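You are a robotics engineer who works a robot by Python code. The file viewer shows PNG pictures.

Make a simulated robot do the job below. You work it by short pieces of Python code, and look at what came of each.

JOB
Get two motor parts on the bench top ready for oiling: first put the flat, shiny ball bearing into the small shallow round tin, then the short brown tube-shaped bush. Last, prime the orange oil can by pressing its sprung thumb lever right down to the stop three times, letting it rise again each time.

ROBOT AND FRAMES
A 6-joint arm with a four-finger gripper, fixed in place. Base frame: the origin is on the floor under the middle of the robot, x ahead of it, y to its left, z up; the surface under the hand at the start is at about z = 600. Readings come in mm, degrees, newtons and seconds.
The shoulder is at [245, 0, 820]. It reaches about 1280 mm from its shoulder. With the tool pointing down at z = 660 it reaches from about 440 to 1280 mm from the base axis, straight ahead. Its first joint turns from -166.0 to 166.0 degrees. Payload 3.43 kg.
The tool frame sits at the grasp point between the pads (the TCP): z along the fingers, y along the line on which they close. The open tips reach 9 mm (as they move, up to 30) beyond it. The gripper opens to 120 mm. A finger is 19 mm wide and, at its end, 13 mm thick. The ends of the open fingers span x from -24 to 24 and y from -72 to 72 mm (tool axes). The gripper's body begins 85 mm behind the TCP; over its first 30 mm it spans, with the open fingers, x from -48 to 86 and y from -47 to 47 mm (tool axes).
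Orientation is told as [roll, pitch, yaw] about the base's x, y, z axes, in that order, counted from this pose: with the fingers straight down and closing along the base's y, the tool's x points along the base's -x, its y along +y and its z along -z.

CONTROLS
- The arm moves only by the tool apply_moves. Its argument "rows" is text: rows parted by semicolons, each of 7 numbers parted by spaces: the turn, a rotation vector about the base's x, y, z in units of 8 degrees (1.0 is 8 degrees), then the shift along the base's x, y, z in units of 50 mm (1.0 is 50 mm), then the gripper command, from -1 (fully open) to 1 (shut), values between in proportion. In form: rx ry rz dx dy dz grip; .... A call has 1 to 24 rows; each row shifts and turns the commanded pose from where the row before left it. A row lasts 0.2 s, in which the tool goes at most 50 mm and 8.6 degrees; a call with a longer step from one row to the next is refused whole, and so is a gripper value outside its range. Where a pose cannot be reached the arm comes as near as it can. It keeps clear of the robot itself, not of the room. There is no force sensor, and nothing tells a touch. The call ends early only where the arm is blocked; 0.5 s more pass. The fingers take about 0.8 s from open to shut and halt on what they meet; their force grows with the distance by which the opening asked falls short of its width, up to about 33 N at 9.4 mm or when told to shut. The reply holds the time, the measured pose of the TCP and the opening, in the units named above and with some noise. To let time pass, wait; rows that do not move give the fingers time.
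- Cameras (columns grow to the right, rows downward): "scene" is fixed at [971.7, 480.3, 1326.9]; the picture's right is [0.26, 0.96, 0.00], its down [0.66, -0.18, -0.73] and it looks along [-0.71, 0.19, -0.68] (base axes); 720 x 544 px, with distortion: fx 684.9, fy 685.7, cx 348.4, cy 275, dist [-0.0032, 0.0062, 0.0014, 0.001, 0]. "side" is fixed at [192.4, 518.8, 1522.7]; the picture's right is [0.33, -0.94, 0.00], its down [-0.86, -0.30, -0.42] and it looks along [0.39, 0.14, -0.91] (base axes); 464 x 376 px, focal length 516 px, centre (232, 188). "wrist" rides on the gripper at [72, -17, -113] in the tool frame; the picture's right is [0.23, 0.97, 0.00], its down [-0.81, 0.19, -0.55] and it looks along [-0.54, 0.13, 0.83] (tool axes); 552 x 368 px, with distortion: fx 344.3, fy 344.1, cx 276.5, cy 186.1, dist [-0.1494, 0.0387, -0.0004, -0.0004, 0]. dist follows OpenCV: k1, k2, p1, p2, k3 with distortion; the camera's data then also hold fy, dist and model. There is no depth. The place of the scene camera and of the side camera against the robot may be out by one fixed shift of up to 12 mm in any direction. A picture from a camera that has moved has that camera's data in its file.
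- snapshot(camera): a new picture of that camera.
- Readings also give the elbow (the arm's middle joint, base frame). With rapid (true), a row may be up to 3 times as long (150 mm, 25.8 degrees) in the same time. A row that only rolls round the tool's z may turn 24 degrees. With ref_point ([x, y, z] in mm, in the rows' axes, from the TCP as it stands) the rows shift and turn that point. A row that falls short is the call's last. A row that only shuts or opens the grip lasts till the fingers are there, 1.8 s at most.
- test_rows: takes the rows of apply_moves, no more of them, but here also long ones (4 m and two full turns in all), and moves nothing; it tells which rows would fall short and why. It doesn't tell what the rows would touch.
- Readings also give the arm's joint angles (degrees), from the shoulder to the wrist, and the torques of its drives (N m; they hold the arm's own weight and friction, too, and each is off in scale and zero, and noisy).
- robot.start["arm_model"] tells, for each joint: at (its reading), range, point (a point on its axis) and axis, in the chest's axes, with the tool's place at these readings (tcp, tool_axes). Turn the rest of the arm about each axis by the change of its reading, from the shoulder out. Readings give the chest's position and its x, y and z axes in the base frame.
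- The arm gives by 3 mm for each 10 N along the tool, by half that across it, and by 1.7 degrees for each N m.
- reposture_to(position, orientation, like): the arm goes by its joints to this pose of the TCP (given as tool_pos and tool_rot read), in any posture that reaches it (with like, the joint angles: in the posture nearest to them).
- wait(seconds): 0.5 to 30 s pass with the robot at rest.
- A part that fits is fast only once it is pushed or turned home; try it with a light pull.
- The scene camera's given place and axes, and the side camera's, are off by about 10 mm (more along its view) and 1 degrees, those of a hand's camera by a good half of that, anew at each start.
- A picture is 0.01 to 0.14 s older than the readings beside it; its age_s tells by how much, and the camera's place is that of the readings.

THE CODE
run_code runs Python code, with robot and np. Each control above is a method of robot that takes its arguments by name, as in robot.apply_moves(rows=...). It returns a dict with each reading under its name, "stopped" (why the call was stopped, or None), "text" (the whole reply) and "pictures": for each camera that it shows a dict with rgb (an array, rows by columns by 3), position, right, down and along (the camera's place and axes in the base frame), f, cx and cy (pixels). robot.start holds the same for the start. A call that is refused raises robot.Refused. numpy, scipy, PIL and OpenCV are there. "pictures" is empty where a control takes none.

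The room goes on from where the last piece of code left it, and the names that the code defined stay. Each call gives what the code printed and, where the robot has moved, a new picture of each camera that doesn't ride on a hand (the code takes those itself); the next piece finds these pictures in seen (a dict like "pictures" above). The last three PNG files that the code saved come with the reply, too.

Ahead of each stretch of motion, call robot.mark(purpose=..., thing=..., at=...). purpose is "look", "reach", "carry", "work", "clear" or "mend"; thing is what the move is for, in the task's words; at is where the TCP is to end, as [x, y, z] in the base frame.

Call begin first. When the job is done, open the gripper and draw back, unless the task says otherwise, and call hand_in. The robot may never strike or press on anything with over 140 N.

Request:
begin()

```text
The code runs in /workdir/runs/start0.
time: 0.0
tool_pos: [124.5, 526.9, 943.9]
tool_rot: [0.0, 0.1, 0.0]
gripper_width: 119.5
joint angles: [-104.6, 2.5, 0.0, 107.0, -0.7, 90.1, 104.6]
joint torques: [-0.2, -27.05, 0.9, -14.69, -0.19, 0.13, 0.26]
elbow: [237.5, 19.6, 1316.7]
chest position: [255.3, 0.1, 817.2]
chest axes: [[0.9999, 0.0, -0.0132], [0.0, 1.0, -0.0001], [0.0132, 0.0001, 0.9999]]
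at 0 s; pictures: scene, side
```

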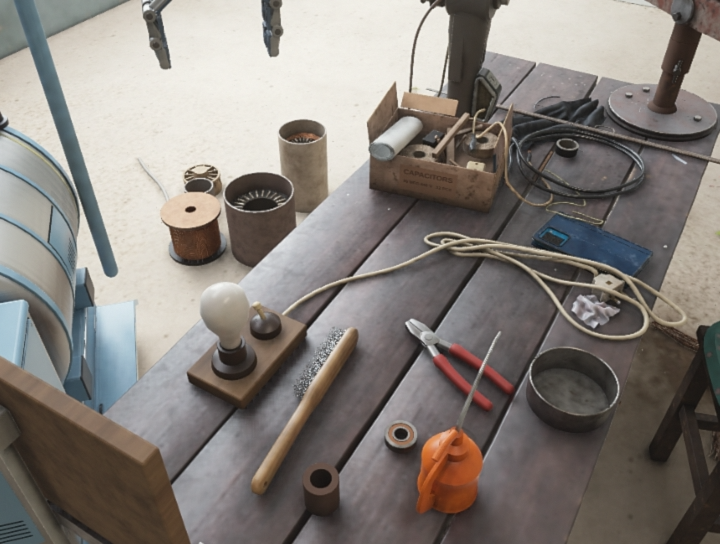

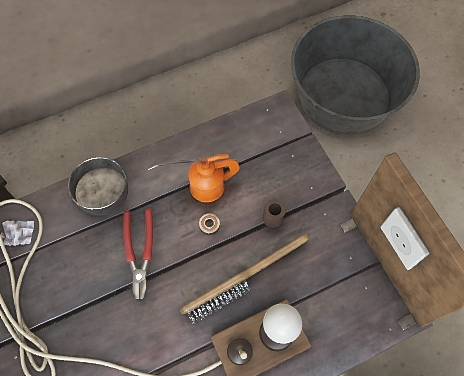

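```python
import numpy as np, cv2
from PIL import Image
print(robot.start.keys())
for k,v in robot.start.items():
    if k!='pictures': print(k,v)
for c,p in robot.start['pictures'].items():
    print(c,{k:v for k,v in p.items() if k!='rgb'},p['rgb'].shape)
def crop(p,box,s,name):
    im=Image.fromarray(p['rgb']).crop(box); im=im.resize((im.width*s,im.height*s),Image.BICUBIC); im.save(name)
P=robot.start['pictures']
crop(P['scene'],(280,310,640,544),4,'a.png')
crop(P['side'],(50,120,320,280),5,'b.png')
w=robot.snapshot(camera='wrist')
print(w['text'])
pw=w['pictures']['wrist']; print({k:v for k,v in pw.items() if k!='rgb'})
crop(pw,(0,0,552,368),2,'c.png')
```

```text
dict_keys(['stopped', 'text', 'time', 'tool_pos', 'tool_rot', 'gripper_width', 'joint angles', 'joint torques', 'elbow', 'chest position', 'chest axes', 'pictures', 'arm_model'])
stopped None
text time: 0.0
tool_pos: [124.5, 526.9, 943.9]
tool_rot: [0.0, 0.1, 0.0]
gripper_width: 119.5
joint angles: [-104.6, 2.5, 0.0, 107.0, -0.7, 90.1, 104.6]
joint torques: [-0.2, -27.05, 0.9, -14.69, -0.19, 0.13, 0.26]
elbow: [237.5, 19.6, 1316.7]
chest position: [255.3, 0.1, 817.2]
chest axes: [[0.9999, 0.0, -0.0132], [0.0, 1.0, -0.0001], [0.0132, 0.0001, 0.9999]]
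time 0.0
tool_pos [124.5, 526.9, 943.9]
tool_rot [0.0, 0.1, 0.0]
gripper_width 119.5
joint angles [-104.6, 2.5, 0.0, 107.0, -0.7, 90.1, 104.6]
joint torques [-0.2, -27.05, 0.9, -14.69, -0.19, 0.13, 0.26]
elbow [237.5, 19.6, 1316.7]
chest position [255.3, 0.1, 817.2]
chest axes [[0.9999, 0.0, -0.0132], [0.0, 1.0, -0.0001], [0.0132, 0.0001, 0.9999]]
arm_model {'at': [-104.56, 2.52, 0.0, 107.03, -0.68, 90.12, 104.56], 'range': [[-164.0, 164.0], [-52.0, 84.0], [0.0, 0.0], [28.0, 167.0], [-164.0, 164.0], [-115.0, 115.0], [-172.0, 172.0]], 'point': [[-8.7, 0.0, -156.6], [-10.8, 0.0, 3.4], [-14.5, 6.3, 152.7], [-22.9, 21.1, 501.0], [-127.4, 430.0, 370.2], [-152.5, 526.8, 369.9], [-150.9, 526.8, 304.9]], 'axis': [[0.0132, 0.0001, -0.9999], [0.0, 0.0, 0.0], [0.0, 0.0, 0.0], [0.0, 0.0, 0.0], [-0.2514, 0.9679, -0.0033], [-0.9676, -0.2514, -0.0247], [0.0252, 0.001, -0.9997]], 'slides': [False, False, False, False, False, False, False], 'tcp': [-146.4, 527.0, 127.0], 'tool_axes': [[-0.9997, 0.0, -0.0252], [0.0, 1.0, 0.001], [0.0252, 0.001, -0.9997]]}
scene {'position': array([ 971.7,  480.3, 1326.9]), 'right': array([0.263 , 0.9648, 0.    ]), 'down': array([ 0.6565, -0.179 , -0.7328]), 'along': array([-0.707 ,  0.1927, -0.6805]), 'f': 684.9, 'cx': 348.4, 'cy': 275.0, 'fy': 685.7, 'dist': array([-0.0032,  0.0062,  0.0014,  0.001 ,  0.    ]), 'model': 'radial', 'age_s': 0.121} (544, 720, 3)
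wrist {'position': array([  51.7,  509.6, 1056.5]), 'right': array([-0.2299,  0.9732,  0.0033]), 'down': array([0.8123, 0.19  , 0.5515]), 'along': array([ 0.5361,  0.1295, -0.8342]), 'f': 344.3, 'cx': 276.5, 'cy': 186.1, 'fy': 344.1, 'dist': array([-0.1494,  0.0387, -0.0004, -0.0004,  0.    ]), 'model': 'radial', 'age_s': 0.052} (368, 552, 3)
side {'position': array([ 192.4,  518.8, 1522.7]), 'right': array([ 0.3287, -0.9444,  0.    ]), 'down': array([-0.859 , -0.299 , -0.4157]), 'along': array([ 0.3926,  0.1366, -0.9095]), 'f': 516.5, 'cx': 232.0, 'cy': 188.0, 'age_s': 0.114} (376, 464, 3)
taken
{'position': array([  51.7,  509.6, 1056.5]), 'right': array([-0.2299,  0.9732,  0.0033]), 'down': array([0.8123, 0.19  , 0.5515]), 'along': array([ 0.5361,  0.1295, -0.8342]), 'f': 344.3, 'cx': 276.5, 'cy': 186.1, 'fy': 344.1, 'dist': array([-0.1494,  0.0387, -0.0004, -0.0004,  0.    ]), 'model': 'radial', 'age_s': 0.052}
at 0 s; pictures: a.png, b.png, c.png
```

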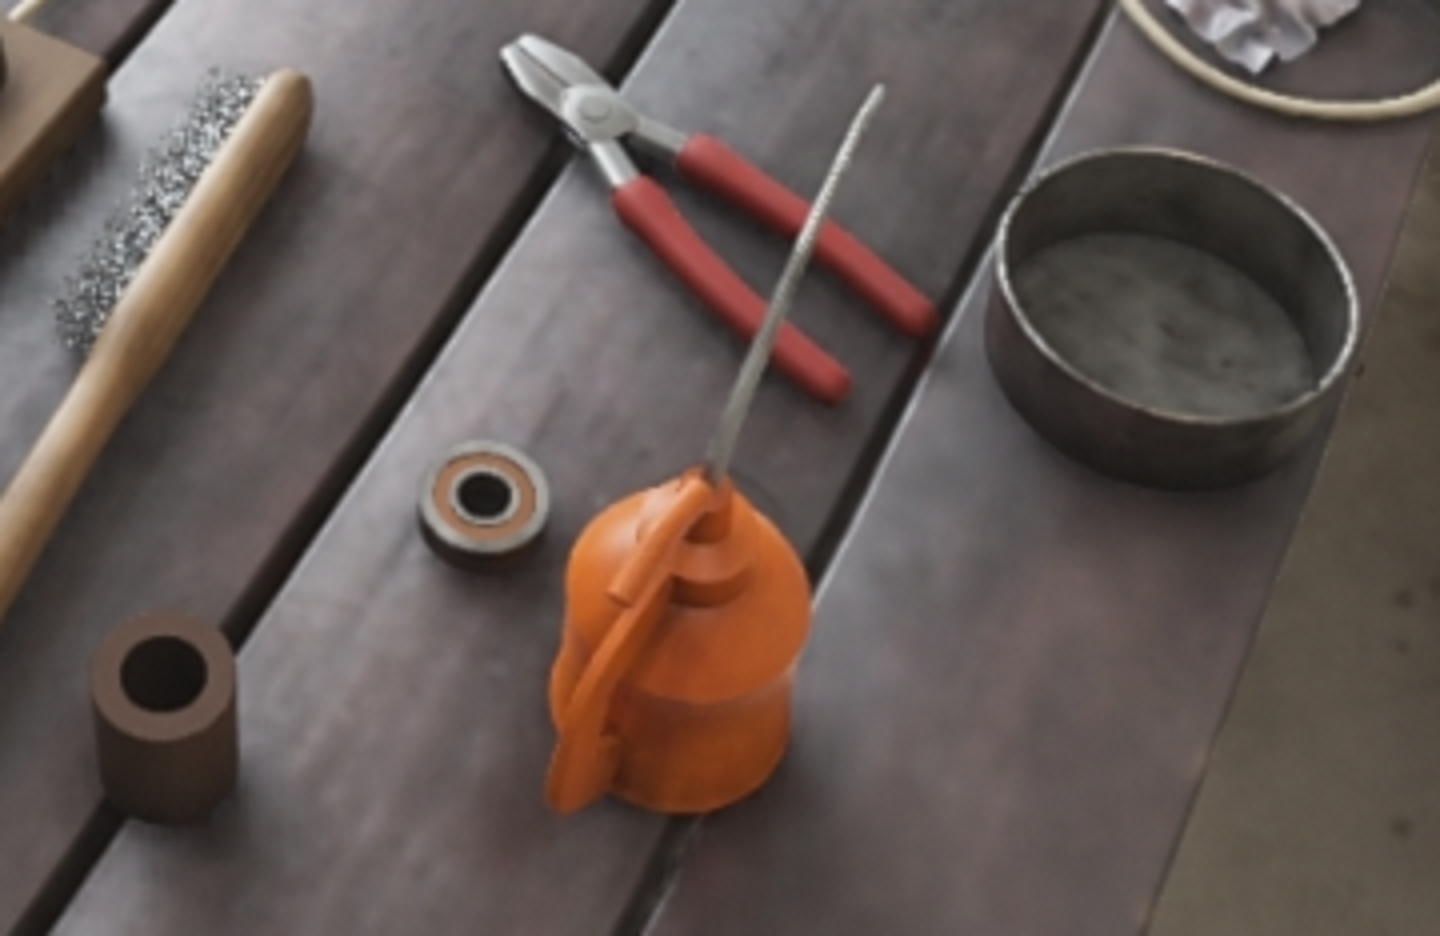

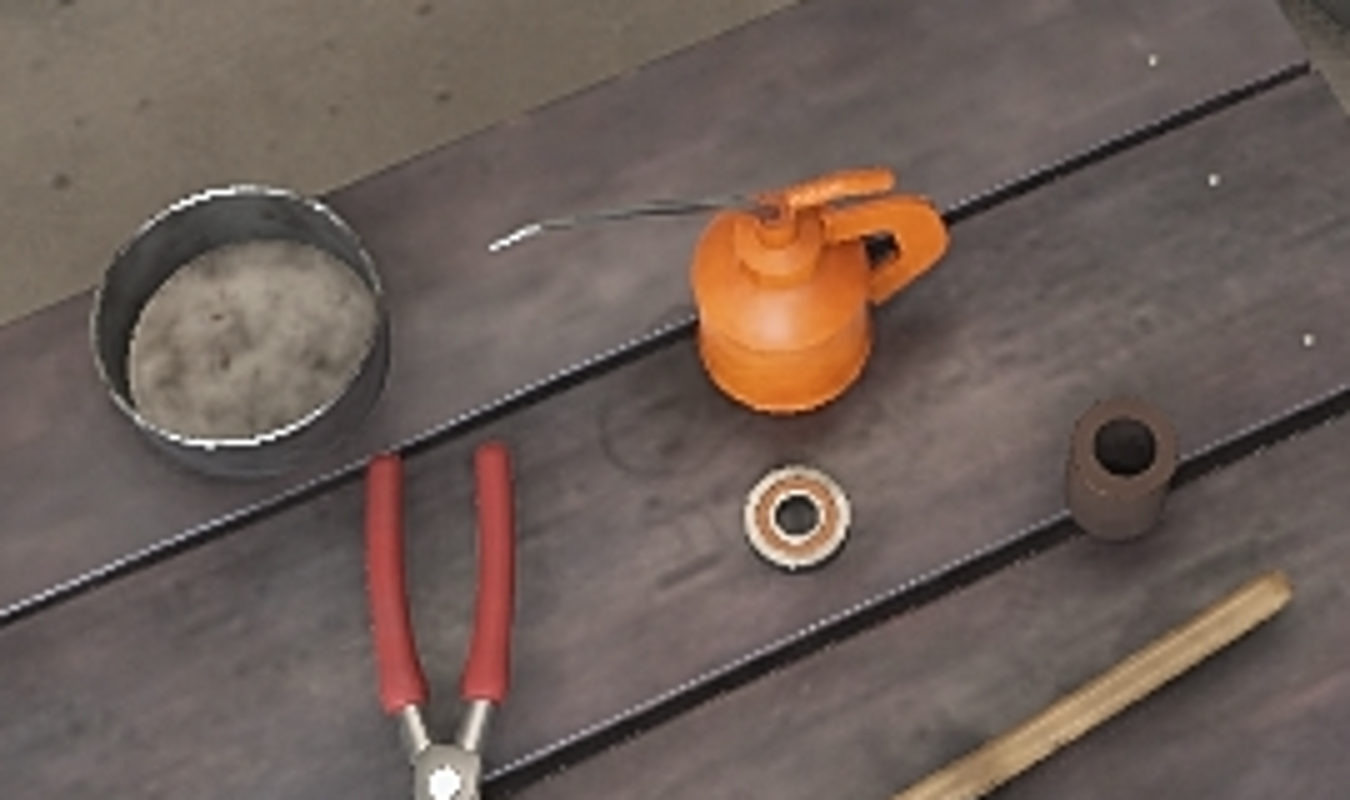

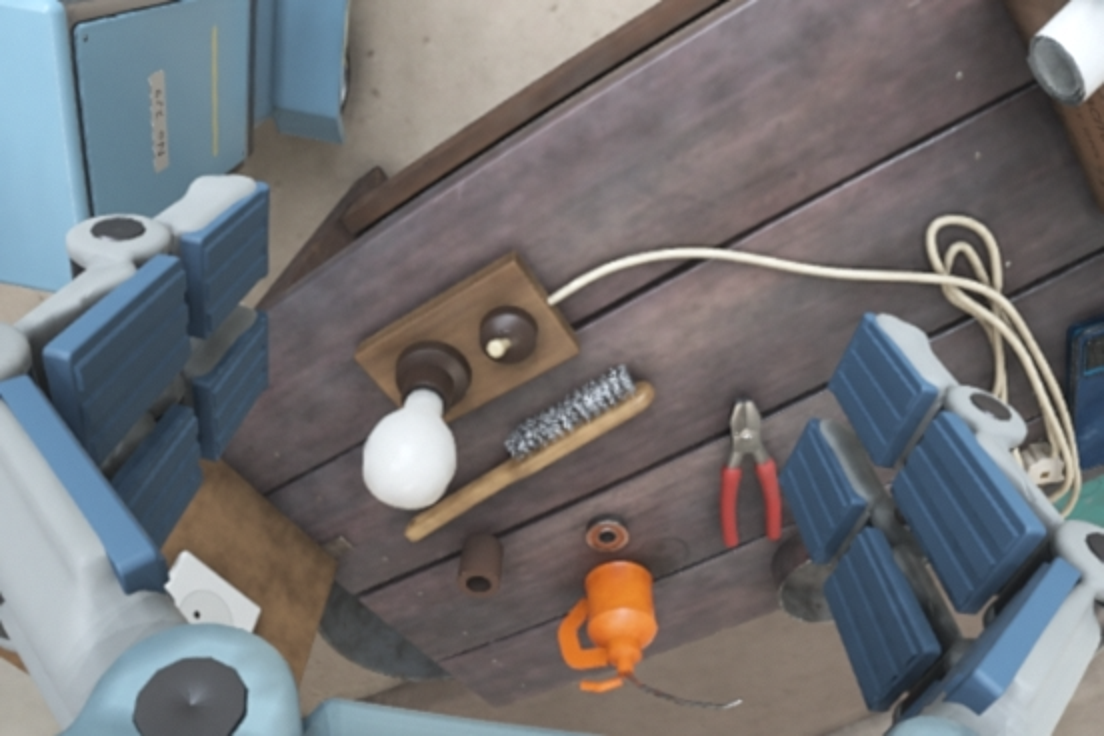

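```python
from scipy.spatial.transform import Rotation as Rot
from scipy.optimize import least_squares
def K(p): return np.array([[p['f'],0,p['cx']],[0,p.get('fy',p['f']),p['cy']],[0,0,1.]])
def Rm(p): return np.array([p['right'],p['down'],p['along']])
def D(p): return np.array(p.get('dist',np.zeros(5)),float)
def ray(p,uv):
    n=cv2.undistortPointsIter(np.array([[uv]],float),K(p),D(p),None,None,(3,50,1e-9))[0,0]
    d=Rm(p).T@np.array([n[0],n[1],1]); return np.array(p['position'],float),d/np.linalg.norm(d)
def proj(p,X):
    X=np.atleast_2d(np.array(X,float)); c=(X-p['position'])@Rm(p).T
    return cv2.projectPoints(c,np.zeros(3),np.zeros(3),K(p),D(p))[0][:,0].squeeze()
def onz(p,uv,z):
    o,d=ray(p,uv); return o+d*(z-o[2])/d[2]
def tri(obs):
    A=np.zeros((3,3));b=np.zeros(3);rs=[ray(p,uv) for p,uv in obs]
    for o,d in rs:
        M=np.eye(3)-np.outer(d,d);A+=M;b+=M@o
    X=np.linalg.solve(A,b)
    return X.round(1),[round(float(np.linalg.norm(np.cross(X-o,d))),1) for o,d in rs]
S0,D0,W0=P['scene'],P['side'],pw
def ca(x,y): return (280+(x+.5)/4-.5,310+(y+.5)/4-.5)
def cb(x,y): return (50+(x+.5)/5-.5,120+(y+.5)/5-.5)
def cc(x,y): return ((x+.5)/2-.5,(y+.5)/2-.5)
pts={'bearing':(ca(484,495),cb(797,515),cc(607,535)),
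'bush':(ca(163,674),cb(1124,447),cc(479,583)),
'spout':(ca(880,88),cb(490,247),cc(741,703)),
'levertip':(ca(620,597),cb(892,178),cc(581,686)),
'plierpivot':(ca(594,108),cb(444,783),cc(747,435)),
'plierR':(ca(925,322),cb(385,458),cc(774,537)),
'plierL':(ca(838,388),cb(493,447),cc(731,543)),
'tin':(ca(1177,285),cb(238,316),None)}
for k,(a,b,c) in pts.items():
    print(k,tri([(S0,a),(D0,b)]), *( [tri([(S0,a),(W0,c)]),tri([(S0,a),(D0,b),(W0,c)])] if c else []))
crop(W0,(200,240,420,368),6,'c.png')
crop(S0,(400,400,500,530),8,'a.png')
crop(D0,(170,140,260,215),12,'b.png')
```

```text
bearing (array([509.7, 675.1, 594. ]), [0.8, 0.8]) (array([513.7, 672.6, 600.3]), [0.0, 0.0]) (array([511.4, 673.6, 599.1]), [1.4, 3.5, 2.7])
bush (array([563.8, 561.3, 627.6]), [2.9, 2.9]) (array([568.1, 559.4, 635.3]), [1.9, 1.9]) (array([565.3, 561. , 633.8]), [3.7, 4.6, 3.1])
spout (array([511.7, 780.6, 753.5]), [2.0, 2.0]) (array([518.5, 777.4, 761.9]), [0.8, 0.8]) (array([514. , 777.4, 760. ]), [3.1, 5.2, 4.2])
levertip (array([610.9, 672.6, 691.7]), [0.5, 0.5]) (array([615.5, 670.5, 699.9]), [0.1, 0.1]) (array([612.2, 670.9, 698.1]), [2.0, 4.2, 3.4])
plierpivot (array([368.4, 761.8, 597.5]), [0.8, 0.8]) (array([370.6, 759.7, 599.3]), [2.1, 2.1]) (array([369.5, 760.2, 598.8]), [1.8, 1.6, 2.7])
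plierR (array([481.2, 837.9, 589.6]), [1.4, 1.4]) (array([485.9, 835.9, 596.9]), [0.0, 0.0]) (array([483.2, 835.7, 595.5]), [1.9, 4.1, 2.9])
plierL (array([498.9, 799.1, 590.4]), [0.8, 0.8]) (array([502.8, 797.1, 596.6]), [0.3, 0.3]) (array([500.5, 797.2, 595.4]), [1.5, 3.3, 2.5])
tin (array([508.4, 907.6, 618.5]), [3.0, 3.0])
at 0 s; pictures: c.png, a.png, b.png
```

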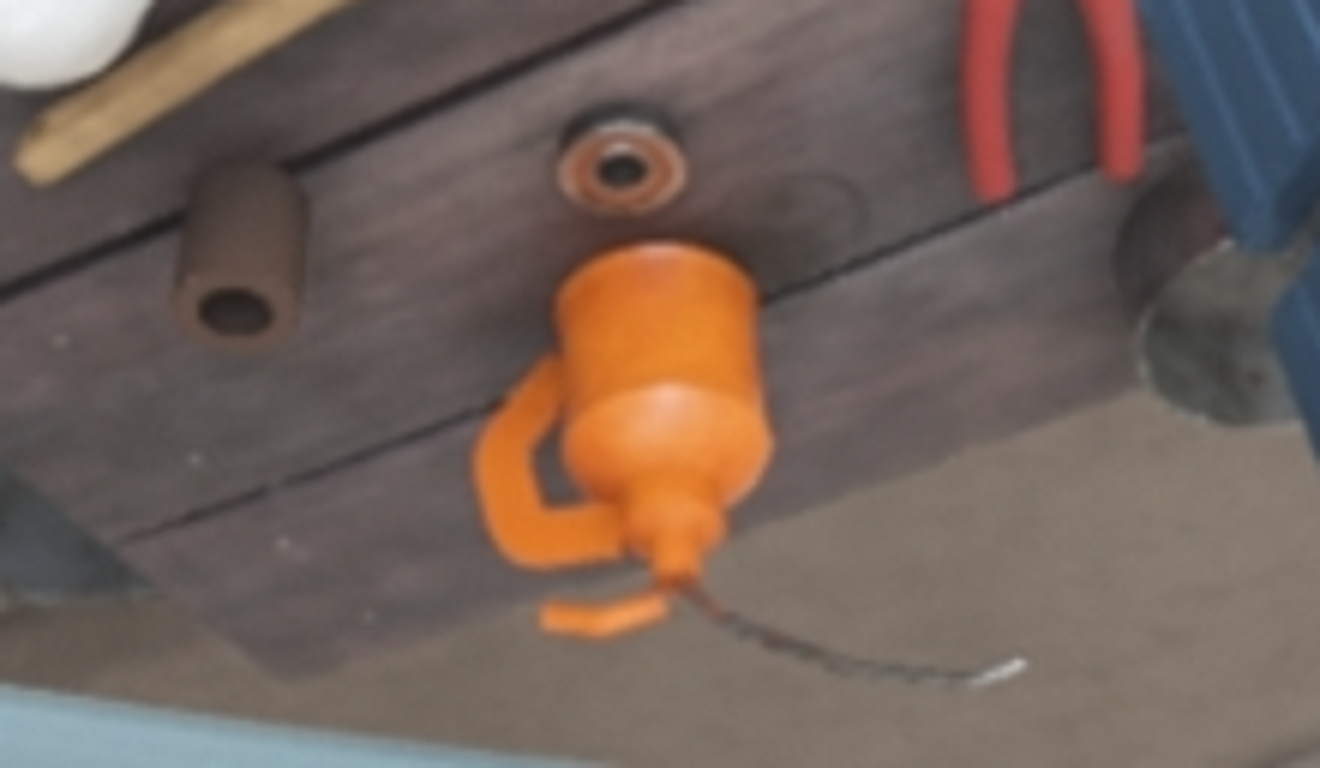

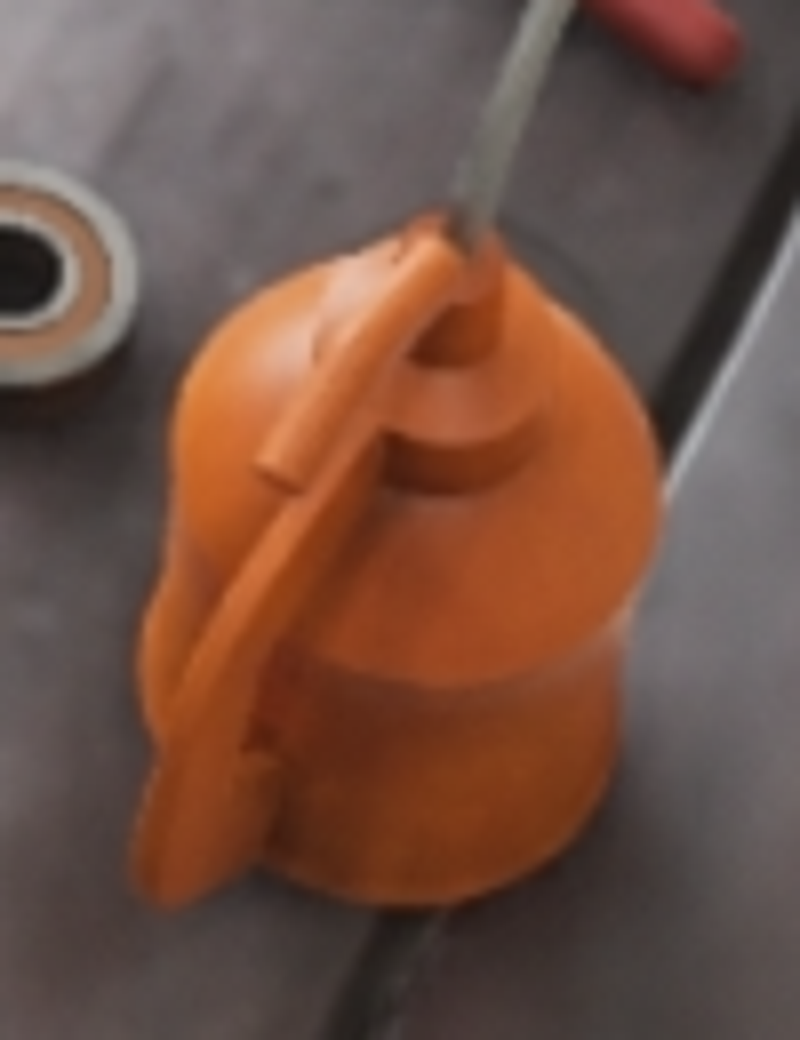

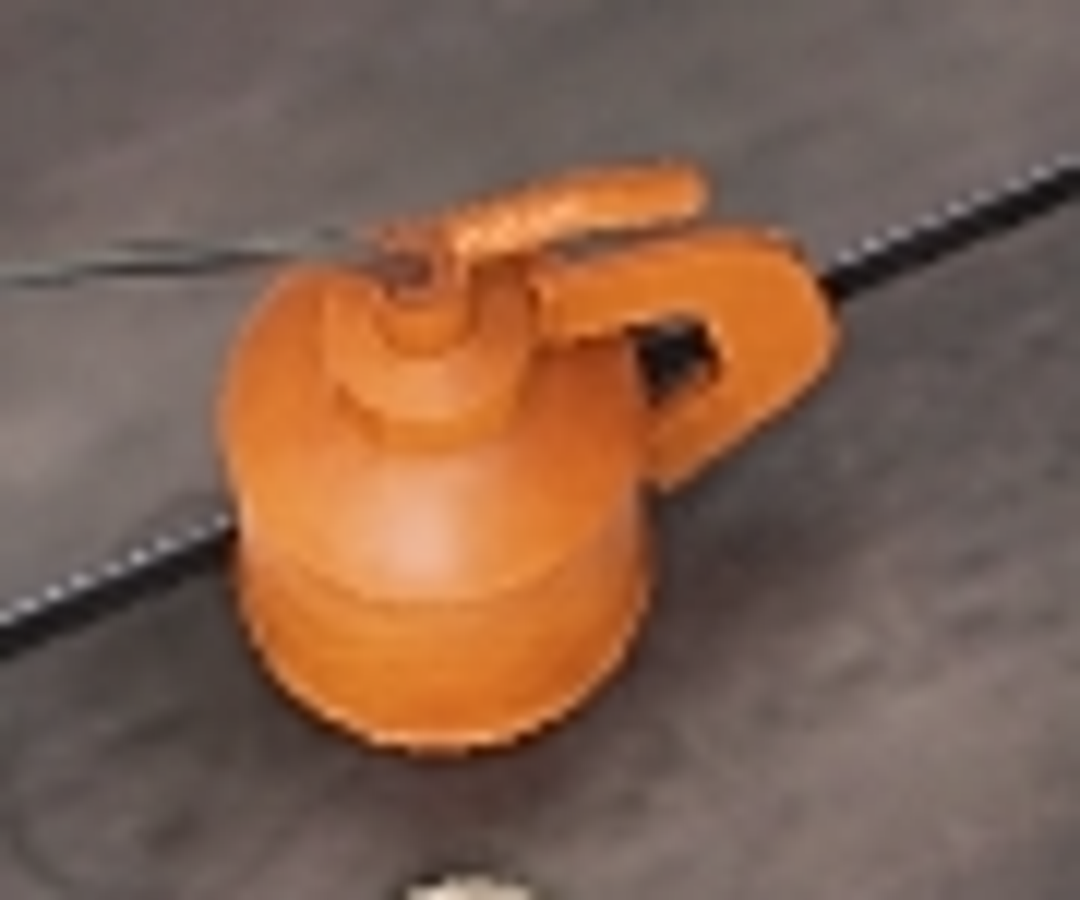

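```python
def avg(cam,n=8):
    ps=[robot.snapshot(camera=cam)['pictures'][cam] for i in range(n)]
    p=dict(ps[-1]); p['rgb']=np.mean([q['rgb'].astype(float) for q in ps],0).round().astype(np.uint8)
    for k in ['position','right','down','along']: p[k]=np.mean([q[k] for q in ps],0)
    return p
S0,D0,W0=avg('scene'),avg('side'),avg('wrist')
from PIL import ImageDraw
def view(p,box,s,name,gam=1.0,curves=(),pts=(),grid=10):
    a=(255*(p['rgb']/255.)**gam).astype(np.uint8)
    im=Image.fromarray(a).crop(box); im=im.resize((im.width*s,im.height*s),Image.LANCZOS)
    d=ImageDraw.Draw(im)
    f=lambda u,v:((u-box[0]+.5)*s-.5,(v-box[1]+.5)*s-.5)
    if grid:
        for u in range((box[0]//grid+1)*grid,box[2],grid):
            x,_=f(u,0); d.line([(x,0),(x,8)],fill='yellow'); d.text((x-8,10),str(u),fill='yellow')
        for v in range((box[1]//grid+1)*grid,box[3],grid):
            _,y=f(0,v); d.line([(0,y),(8,y)],fill='yellow'); d.text((10,y-5),str(v),fill='yellow')
    for c in curves:
        for u,v in np.atleast_2d(c):
            x,y=f(u,v); d.ellipse([x-1,y-1,x+1,y+1],fill='lime')
    for u,v in pts:
        x,y=f(u,v); d.line([(x-6,y),(x+6,y)],fill='cyan'); d.line([(x,y-6),(x,y+6)],fill='cyan')
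    im.save(name)
view(S0,(515,335,635,445),9,'a.png',0.7)
view(D0,(60,148,140,224),12,'b.png',0.7)
view(S0,(290,410,430,530),8,'c.png',0.7)
```

```text
at 0 s; pictures: a.png, b.png, c.png
```

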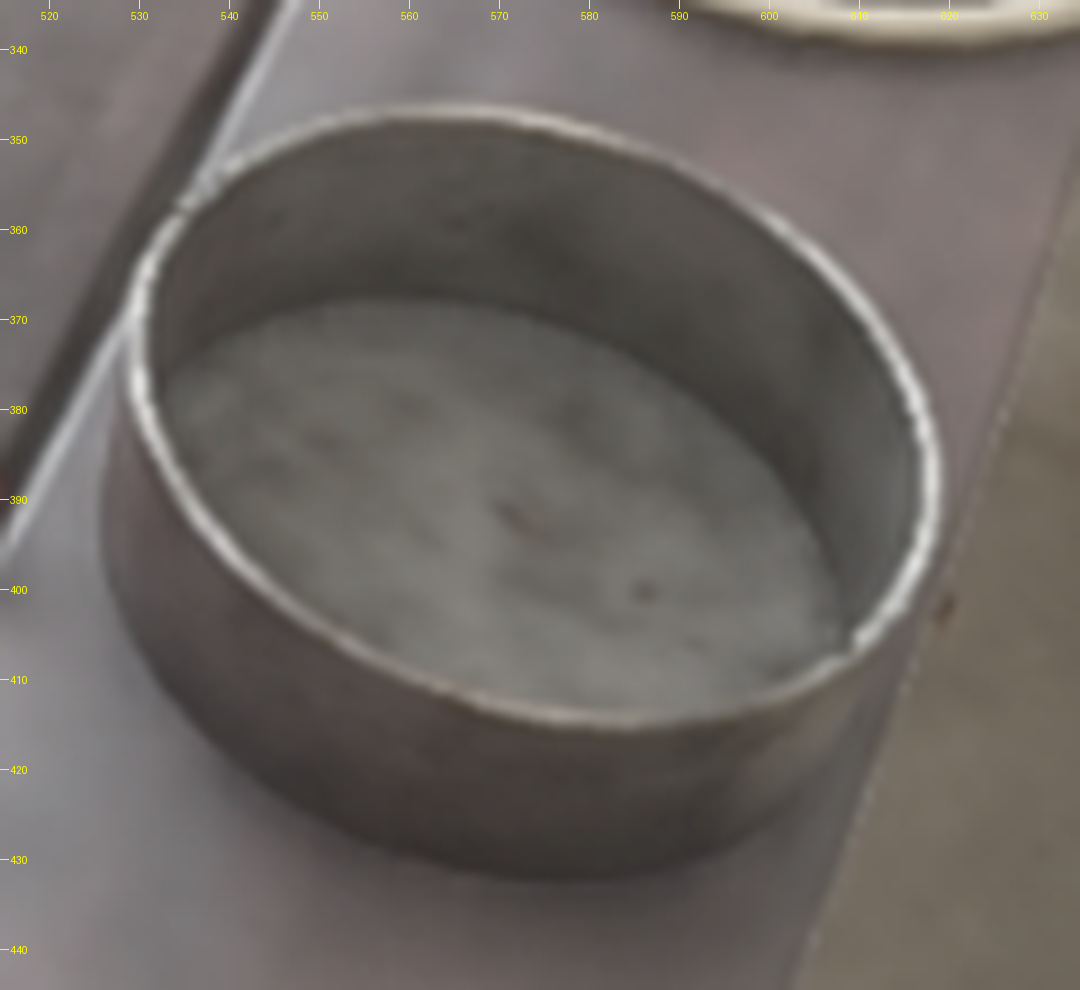

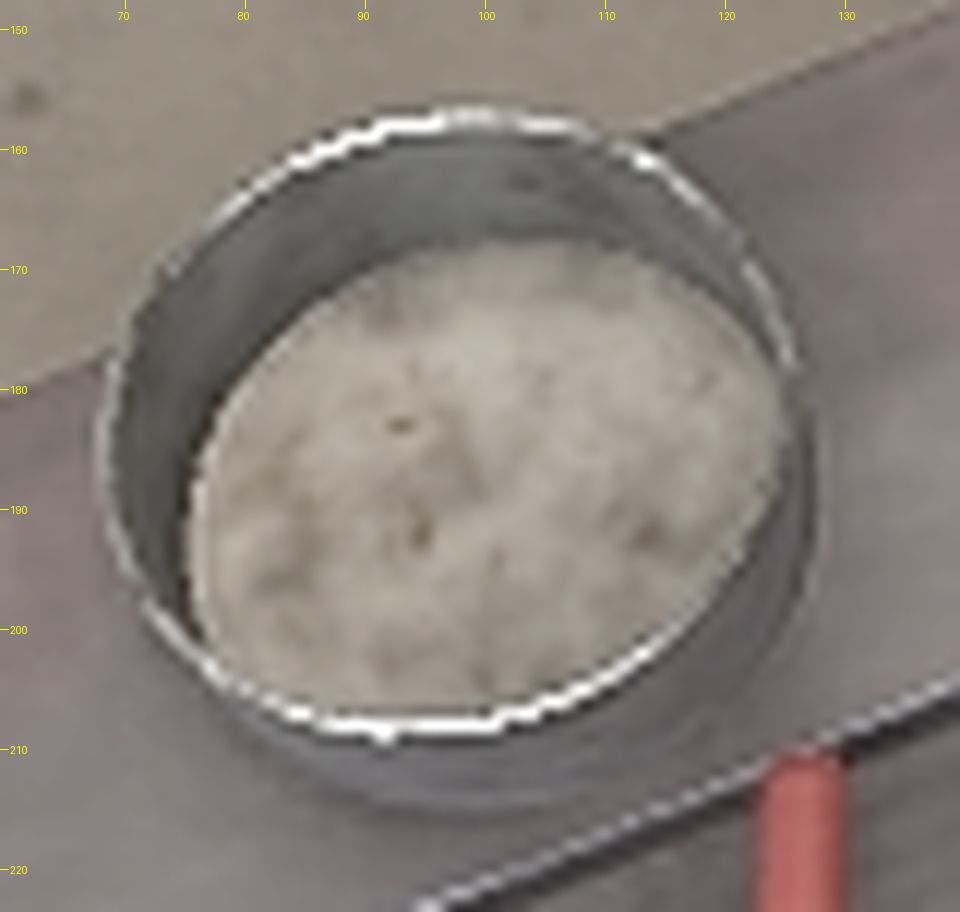

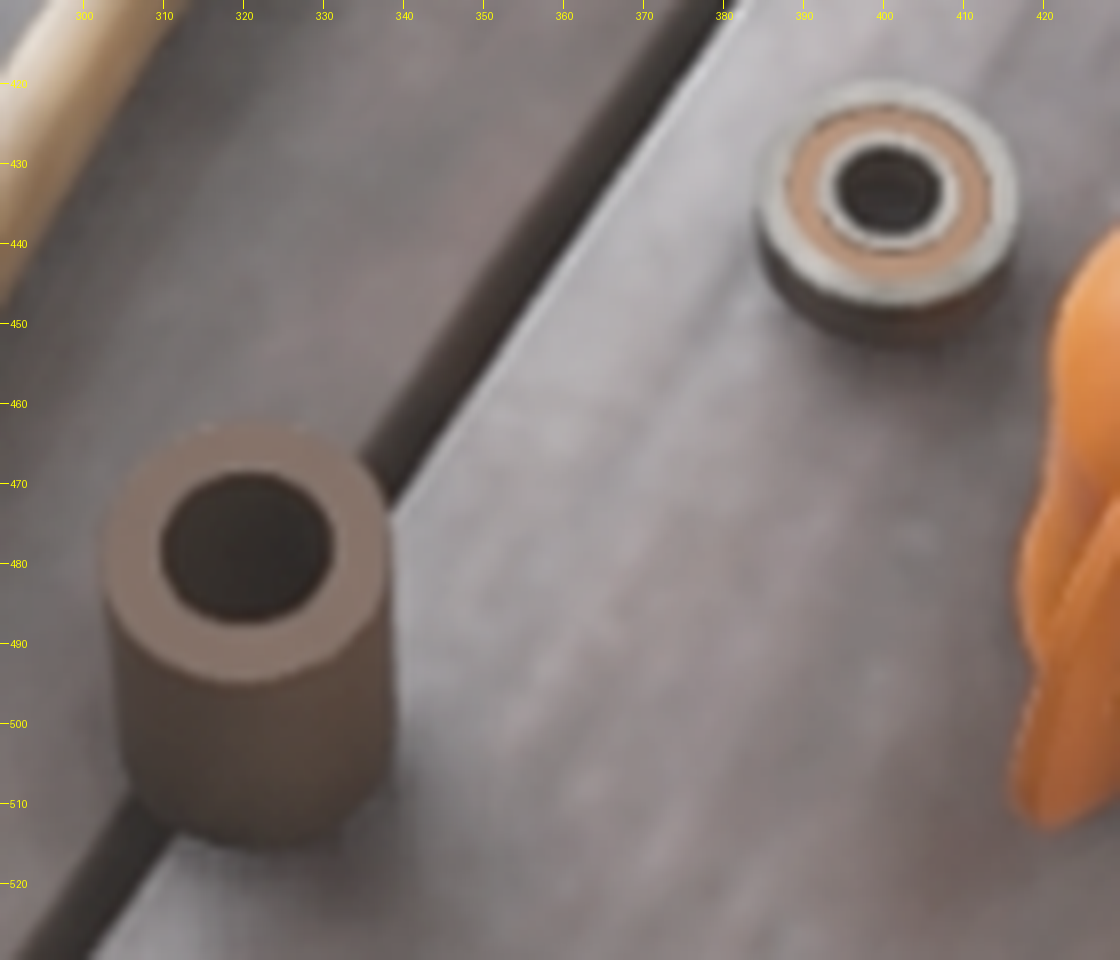

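```python
def cv(box,s,L): return [(box[0]+(x+.5)/s-.5,box[1]+(y+.5)/s-.5) for x,y in L]
def circ(c,r,n=60):
    t=np.linspace(0,2*np.pi,n,endpoint=False); return np.array(c)+r*np.c_[np.cos(t),np.sin(t),0*t]
def fitc(p,uv,z):
    X=np.array([onz(p,u,z) for u in uv])[:,:2]
    r=least_squares(lambda q:np.linalg.norm(X-q[:2],axis=1)-q[2],[*X.mean(0),20]); return r.x.round(1),np.abs(r.fun).max().round(2)
def fitz(p,uv,c,z0):
    def f(q):
        X=np.array([onz(p,u,q[0]) for u in uv])[:,:2]; return np.linalg.norm(X-c[:2],axis=1)-c[2]
    r=least_squares(f,[z0]); return r.x.round(1),np.abs(r.fun).max().round(2)
tinS=cv((515,335),9,[(450,110),(600,135),(770,215),(880,330),(932,470),(900,600),(780,695),(620,722),(450,692),(300,610),(190,505),(138,370),(150,265),(240,165),(340,122)])
tinSfloor=cv((515,335),9,[(200,350),(300,306),(400,297),(520,312),(640,360),(750,440),(820,540)])
tinSbot=cv((515,335),9,[(103,540),(150,665),(250,770),(400,852),(560,880),(700,855)])
tinD=cv((60,148),12,[(470,117),(645,160),(750,272),(795,400),(750,545),(640,655),(520,712),(400,727),(290,712),(205,665),(125,560),(105,450),(130,320),(220,215),(330,148)])
tinDfloor=cv((60,148),12,[(190,540),(205,450),(270,350),(370,275),(470,243),(560,238),(660,260),(740,320)])
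for z in (620,626,632):
    cS,e=fitc(S0,tinS,z); cD,e2=fitc(D0,tinD,z)
    print(z,cS,e,cD,e2,'floor',fitz(S0,tinSfloor,cS-[0,0,1],590),fitz(D0,tinDfloor,cD-[0,0,1],590),'bot',fitz(S0,tinSbot,cS+[0,0,1],590))
bx=(290,410)
brS=cv(bx,8,[(885,80),(980,115),(1020,200),(985,275),(890,308),(795,275),(757,200),(790,115)])
brSb=cv(bx,8,[(775,285),(820,328),(890,347),(960,330),(1005,280)])
buS=cv(bx,8,[(250,422),(355,460),(392,550),(350,640),(240,683),(140,645),(102,555),(145,460)])
buSb=cv(bx,8,[(135,795),(190,838),(260,850),(330,830),(385,775)])
c,e=fitc(S0,brS,600);print('bearing',c,e,fitz(S0,brSb,c,590))
c,e=fitc(S0,buS,635);print('bush',c,e,fitz(S0,buSb,c,590))
view(S0,(120,0,310,90),6,'a.png',0.7)
view(W0,(0,0,552,368),2,'b.png',0.8,grid=50)
view(D0,(0,0,464,376),3,'c.png',0.8,grid=50)
```

```text
620 [506.4 911.   55.8] 0.53 [507.6 905.2  54.7] 1.35 floor (array([577.8]), np.float64(1.19)) (array([577.9]), np.float64(1.5)) bot (array([584.4]), np.float64(1.56))
626 [510.4 907.3  55.4] 0.53 [505.6 902.6  54.3] 1.34 floor (array([584.1]), np.float64(1.21)) (array([584.2]), np.float64(1.55)) bot (array([590.9]), np.float64(1.6))
632 [514.3 903.7  54.9] 0.52 [503.5 900.   53.9] 1.33 floor (array([590.5]), np.float64(1.18)) (array([590.6]), np.float64(1.53)) bot (array([597.1]), np.float64(1.56))
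bearing [513.8 672.5  20.8] 0.48 (array([589.6]), np.float64(0.53))
bush [568.2 557.5  20.5] 0.19 (array([588.]), np.float64(0.42))
at 0 s; pictures: a.png, b.png, c.png
```

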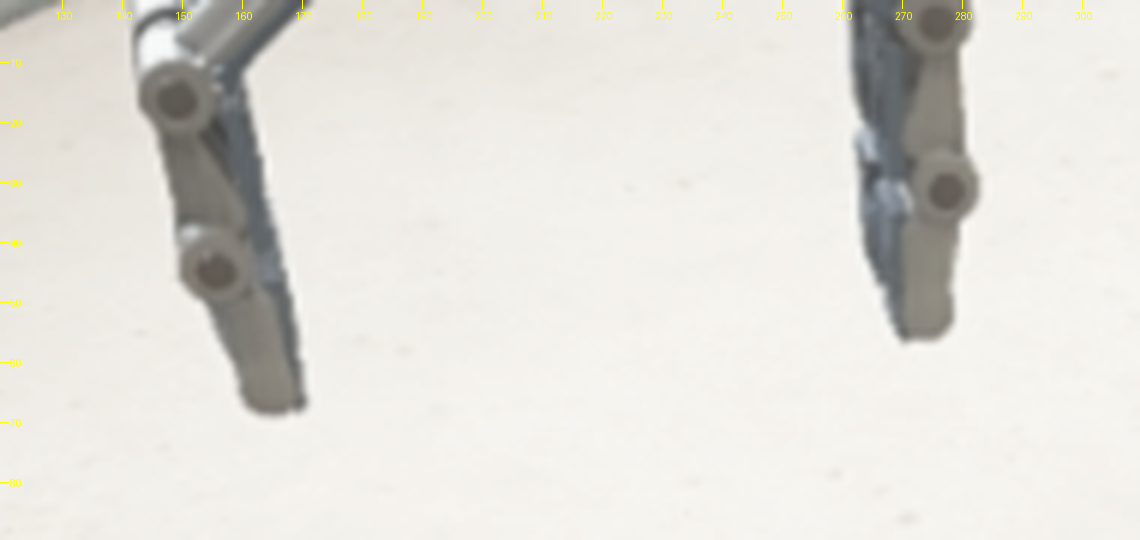

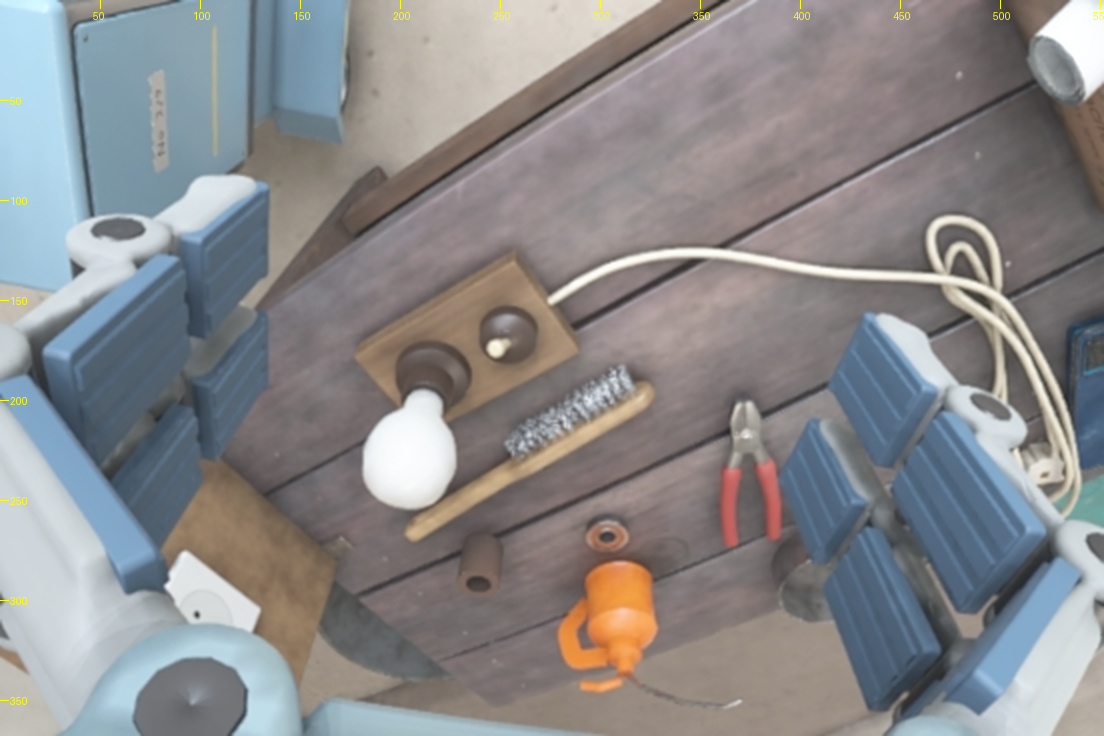

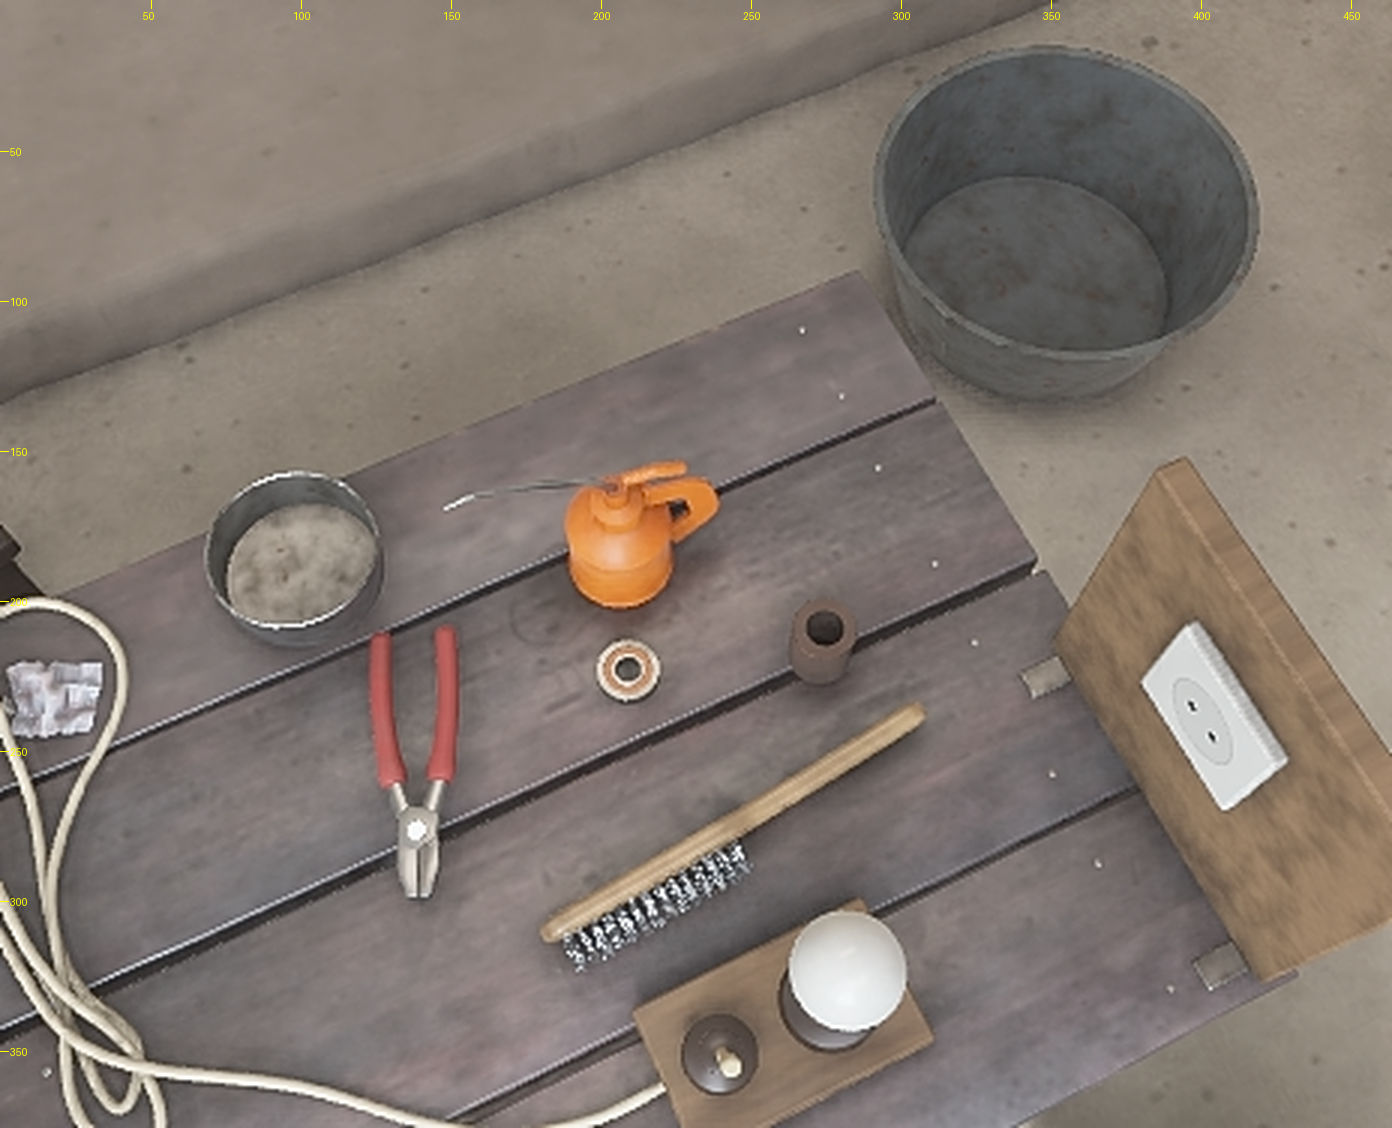

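```python
R0=np.diag([-1.,1,-1])
def Rtool(rpy): return Rot.from_euler('xyz',rpy,degrees=True).as_matrix()@R0
def toolpts(st,L): return np.array(st['tool_pos'])+np.array(L,float)@Rtool(st['tool_rot']).T
st0=robot.start
tips=[(x,y,9) for y in(-59.75,59.75) for x in(24,5,-5,-24)]
view(W0,(60,70,200,250),6,'a.png',0.8,pts=proj(W0,toolpts(st0,tips)))
view(W0,(370,140,510,320),6,'b.png',0.8,pts=proj(W0,toolpts(st0,tips)))
view(S0,(120,0,310,90),6,'c.png',0.7,pts=proj(S0,toolpts(st0,tips+[(-24,-72,9),(-24,72,9)])))
from scipy.interpolate import CubicSpline, PchipInterpolator
cmd={'p':np.array(st0['tool_pos'],float),'R':Rtool(st0['tool_rot']),'g':-1.}
def gw(w): return float(np.clip(1-w/60.,-1,1))
def plan(wps,rpy=None,g=None,step=40,gspan=(0,1),rspan=(0,1),nmin=2,ease=True):
    P_=np.array([cmd['p']]+[np.array(w,float) for w in wps])
    s=np.r_[0,np.cumsum(np.linalg.norm(np.diff(P_,axis=0),axis=1))]
    sp=PchipInterpolator(s,P_); ss=np.linspace(0,s[-1],400); Q=sp(ss)
    al=np.r_[0,np.cumsum(np.linalg.norm(np.diff(Q,axis=0),axis=1))]; L=al[-1]
    R1=cmd['R'] if rpy is None else Rtool(rpy); rv=Rot.from_matrix(R1@cmd['R'].T).as_rotvec(degrees=True)
    g1=cmd['g'] if g is None else g
    for n in range(nmin,40):
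        w=np.ones(n)
        if ease and n>=4: w[0]=.5;w[-1]=.35;w[-2]=.75
        u=np.r_[0,np.cumsum(w)]/w.sum()
        pos=np.array([np.interp(u*L,al,Q[:,i]) for i in range(3)]).T
        ur=np.clip((u-rspan[0])/(rspan[1]-rspan[0]),0,1); ug=np.clip((u-gspan[0])/(gspan[1]-gspan[0]),0,1)
        if np.linalg.norm(np.diff(pos,axis=0),axis=1).max()<=step and np.diff(ur).max()*np.linalg.norm(rv)<=8: break
    rows=[[*(rv*(ur[i+1]-ur[i])/8),*((pos[i+1]-pos[i])/50),cmd['g']+(g1-cmd['g'])*ug[i+1]] for i in range(n)]
    return rows,{'p':pos[-1],'R':R1,'g':g1}
def txt(rows): return '; '.join(' '.join('%.4f'%v for v in r) for r in rows)
def show(r): print({k:r[k] for k in ['stopped','time','tool_pos','tool_rot','gripper_width','joint torques']})
def go(*a,extra=(),**k):
    global last
    rows,new=plan(*a,**k); rows=rows+[list(e) for e in extra]
    last=robot.apply_moves(rows=txt(rows)); cmd.update(new)
    if len(extra): cmd['g']=extra[-1][6]; cmd['p']=cmd['p']+50*np.sum([e[3:6] for e in extra],0)
    show(last); print('cmd',cmd['p'].round(1)); return last
rows,new=plan([(380,610,870),(495,659,715)],rpy=[0,0,38],g=gw(62),step=46)
print(len(rows),robot.test_rows(rows=txt(rows))['text'])
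print('bulb',tri([(S0,(224,307)),(D0,(282,323)),(W0,(204.5,230.5))]))
print('board',tri([(S0,(158,448)),(D0,(395,152))]))
```

```text
12 every row is in reach
bulb (array([353.4, 489.3, 719. ]), [2.1, 4.7, 3.5])
board (array([624.6, 410.8, 838.4]), [1.3, 1.3])
at 0 s; pictures: scene, side, a.png, b.png, c.png
```

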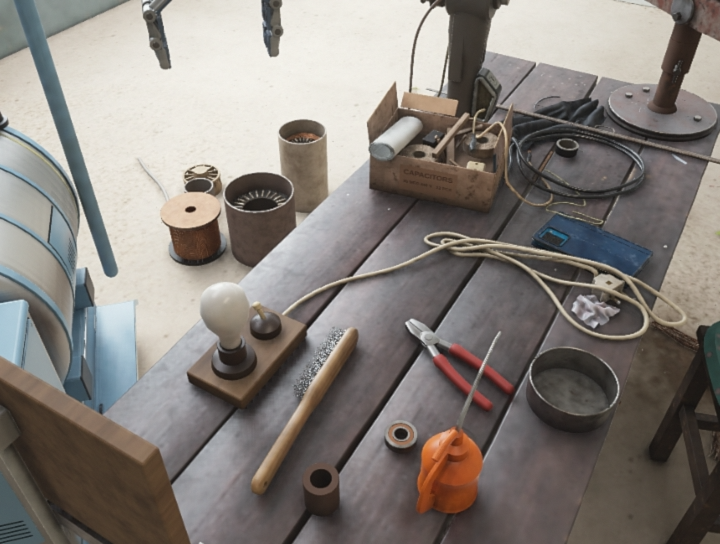

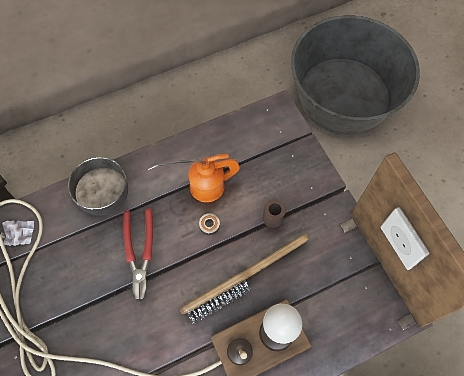

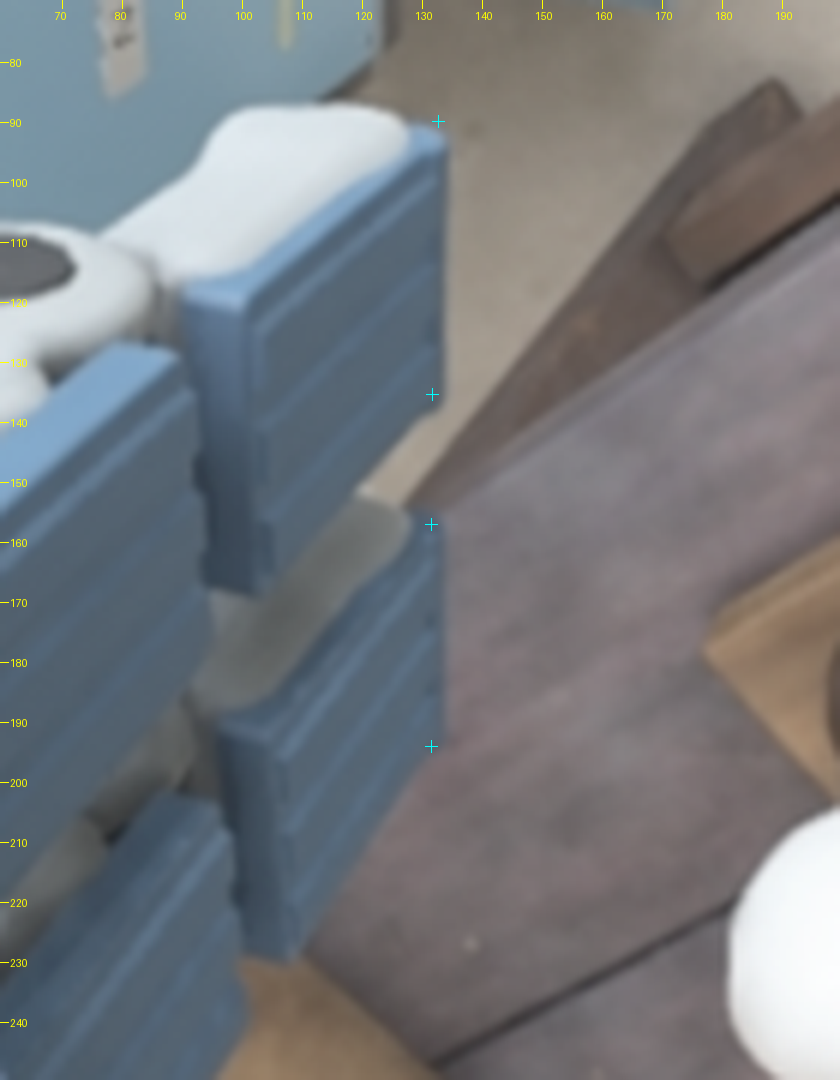

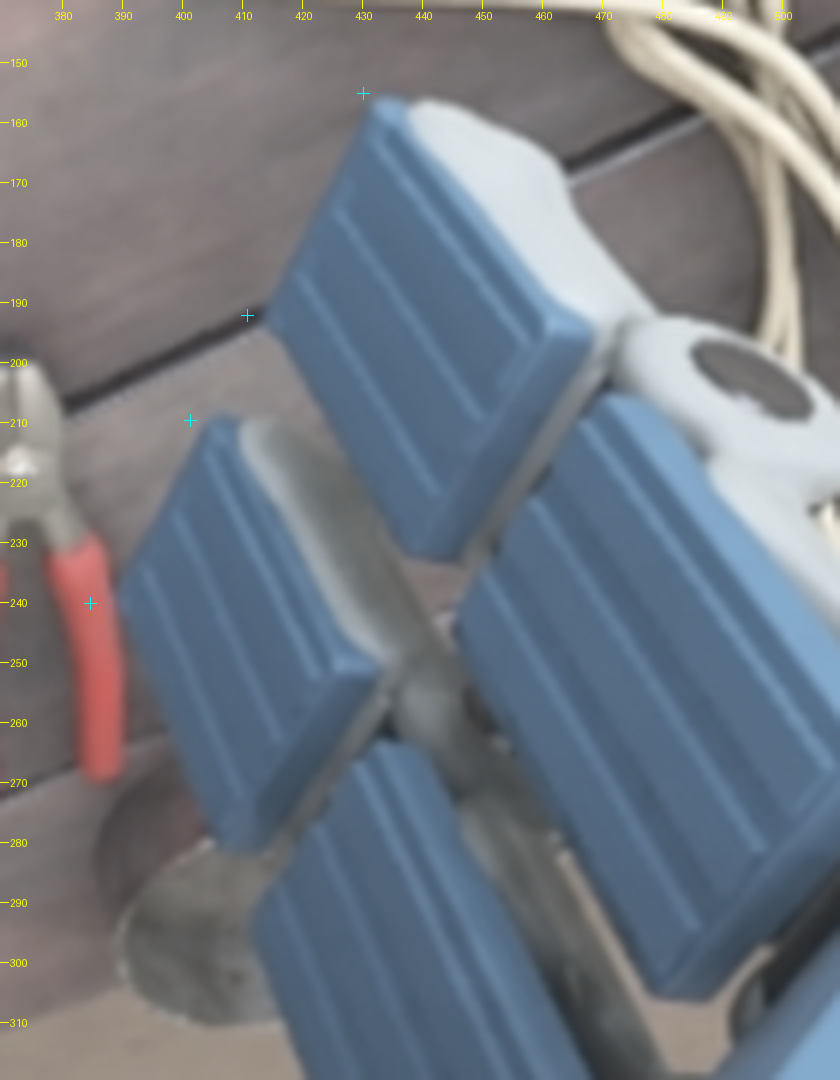

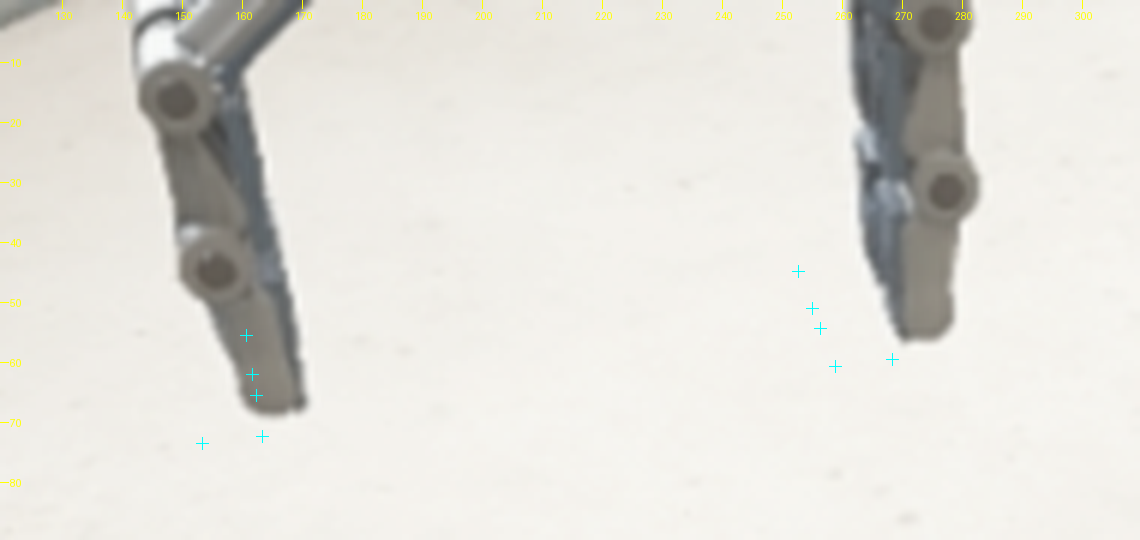

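```python
robot.mark(purpose='reach',thing='ball bearing',at=[512,673,618])
st1=go([(380,610,870),(495,659,715)],rpy=[0,0,38],g=gw(62),step=46)
S1,D1,W1=avg('scene'),avg('side'),avg('wrist')
view(W1,(0,0,552,368),2,'a.png',0.8,grid=50)
view(S1,(250,200,560,544),3,'b.png',0.8,grid=50)
```

```text
{'stopped': None, 'time': 4.0, 'tool_pos': [493.2, 658.8, 713.5], 'tool_rot': [0.0, 0.0, 38.0], 'gripper_width': 62.5, 'joint torques': [-0.34, -46.59, 0.8, -12.86, -0.29, 0.2, 0.27]}
cmd [495. 659. 715.]
at 4 s; pictures: scene, side, a.png, b.png
```

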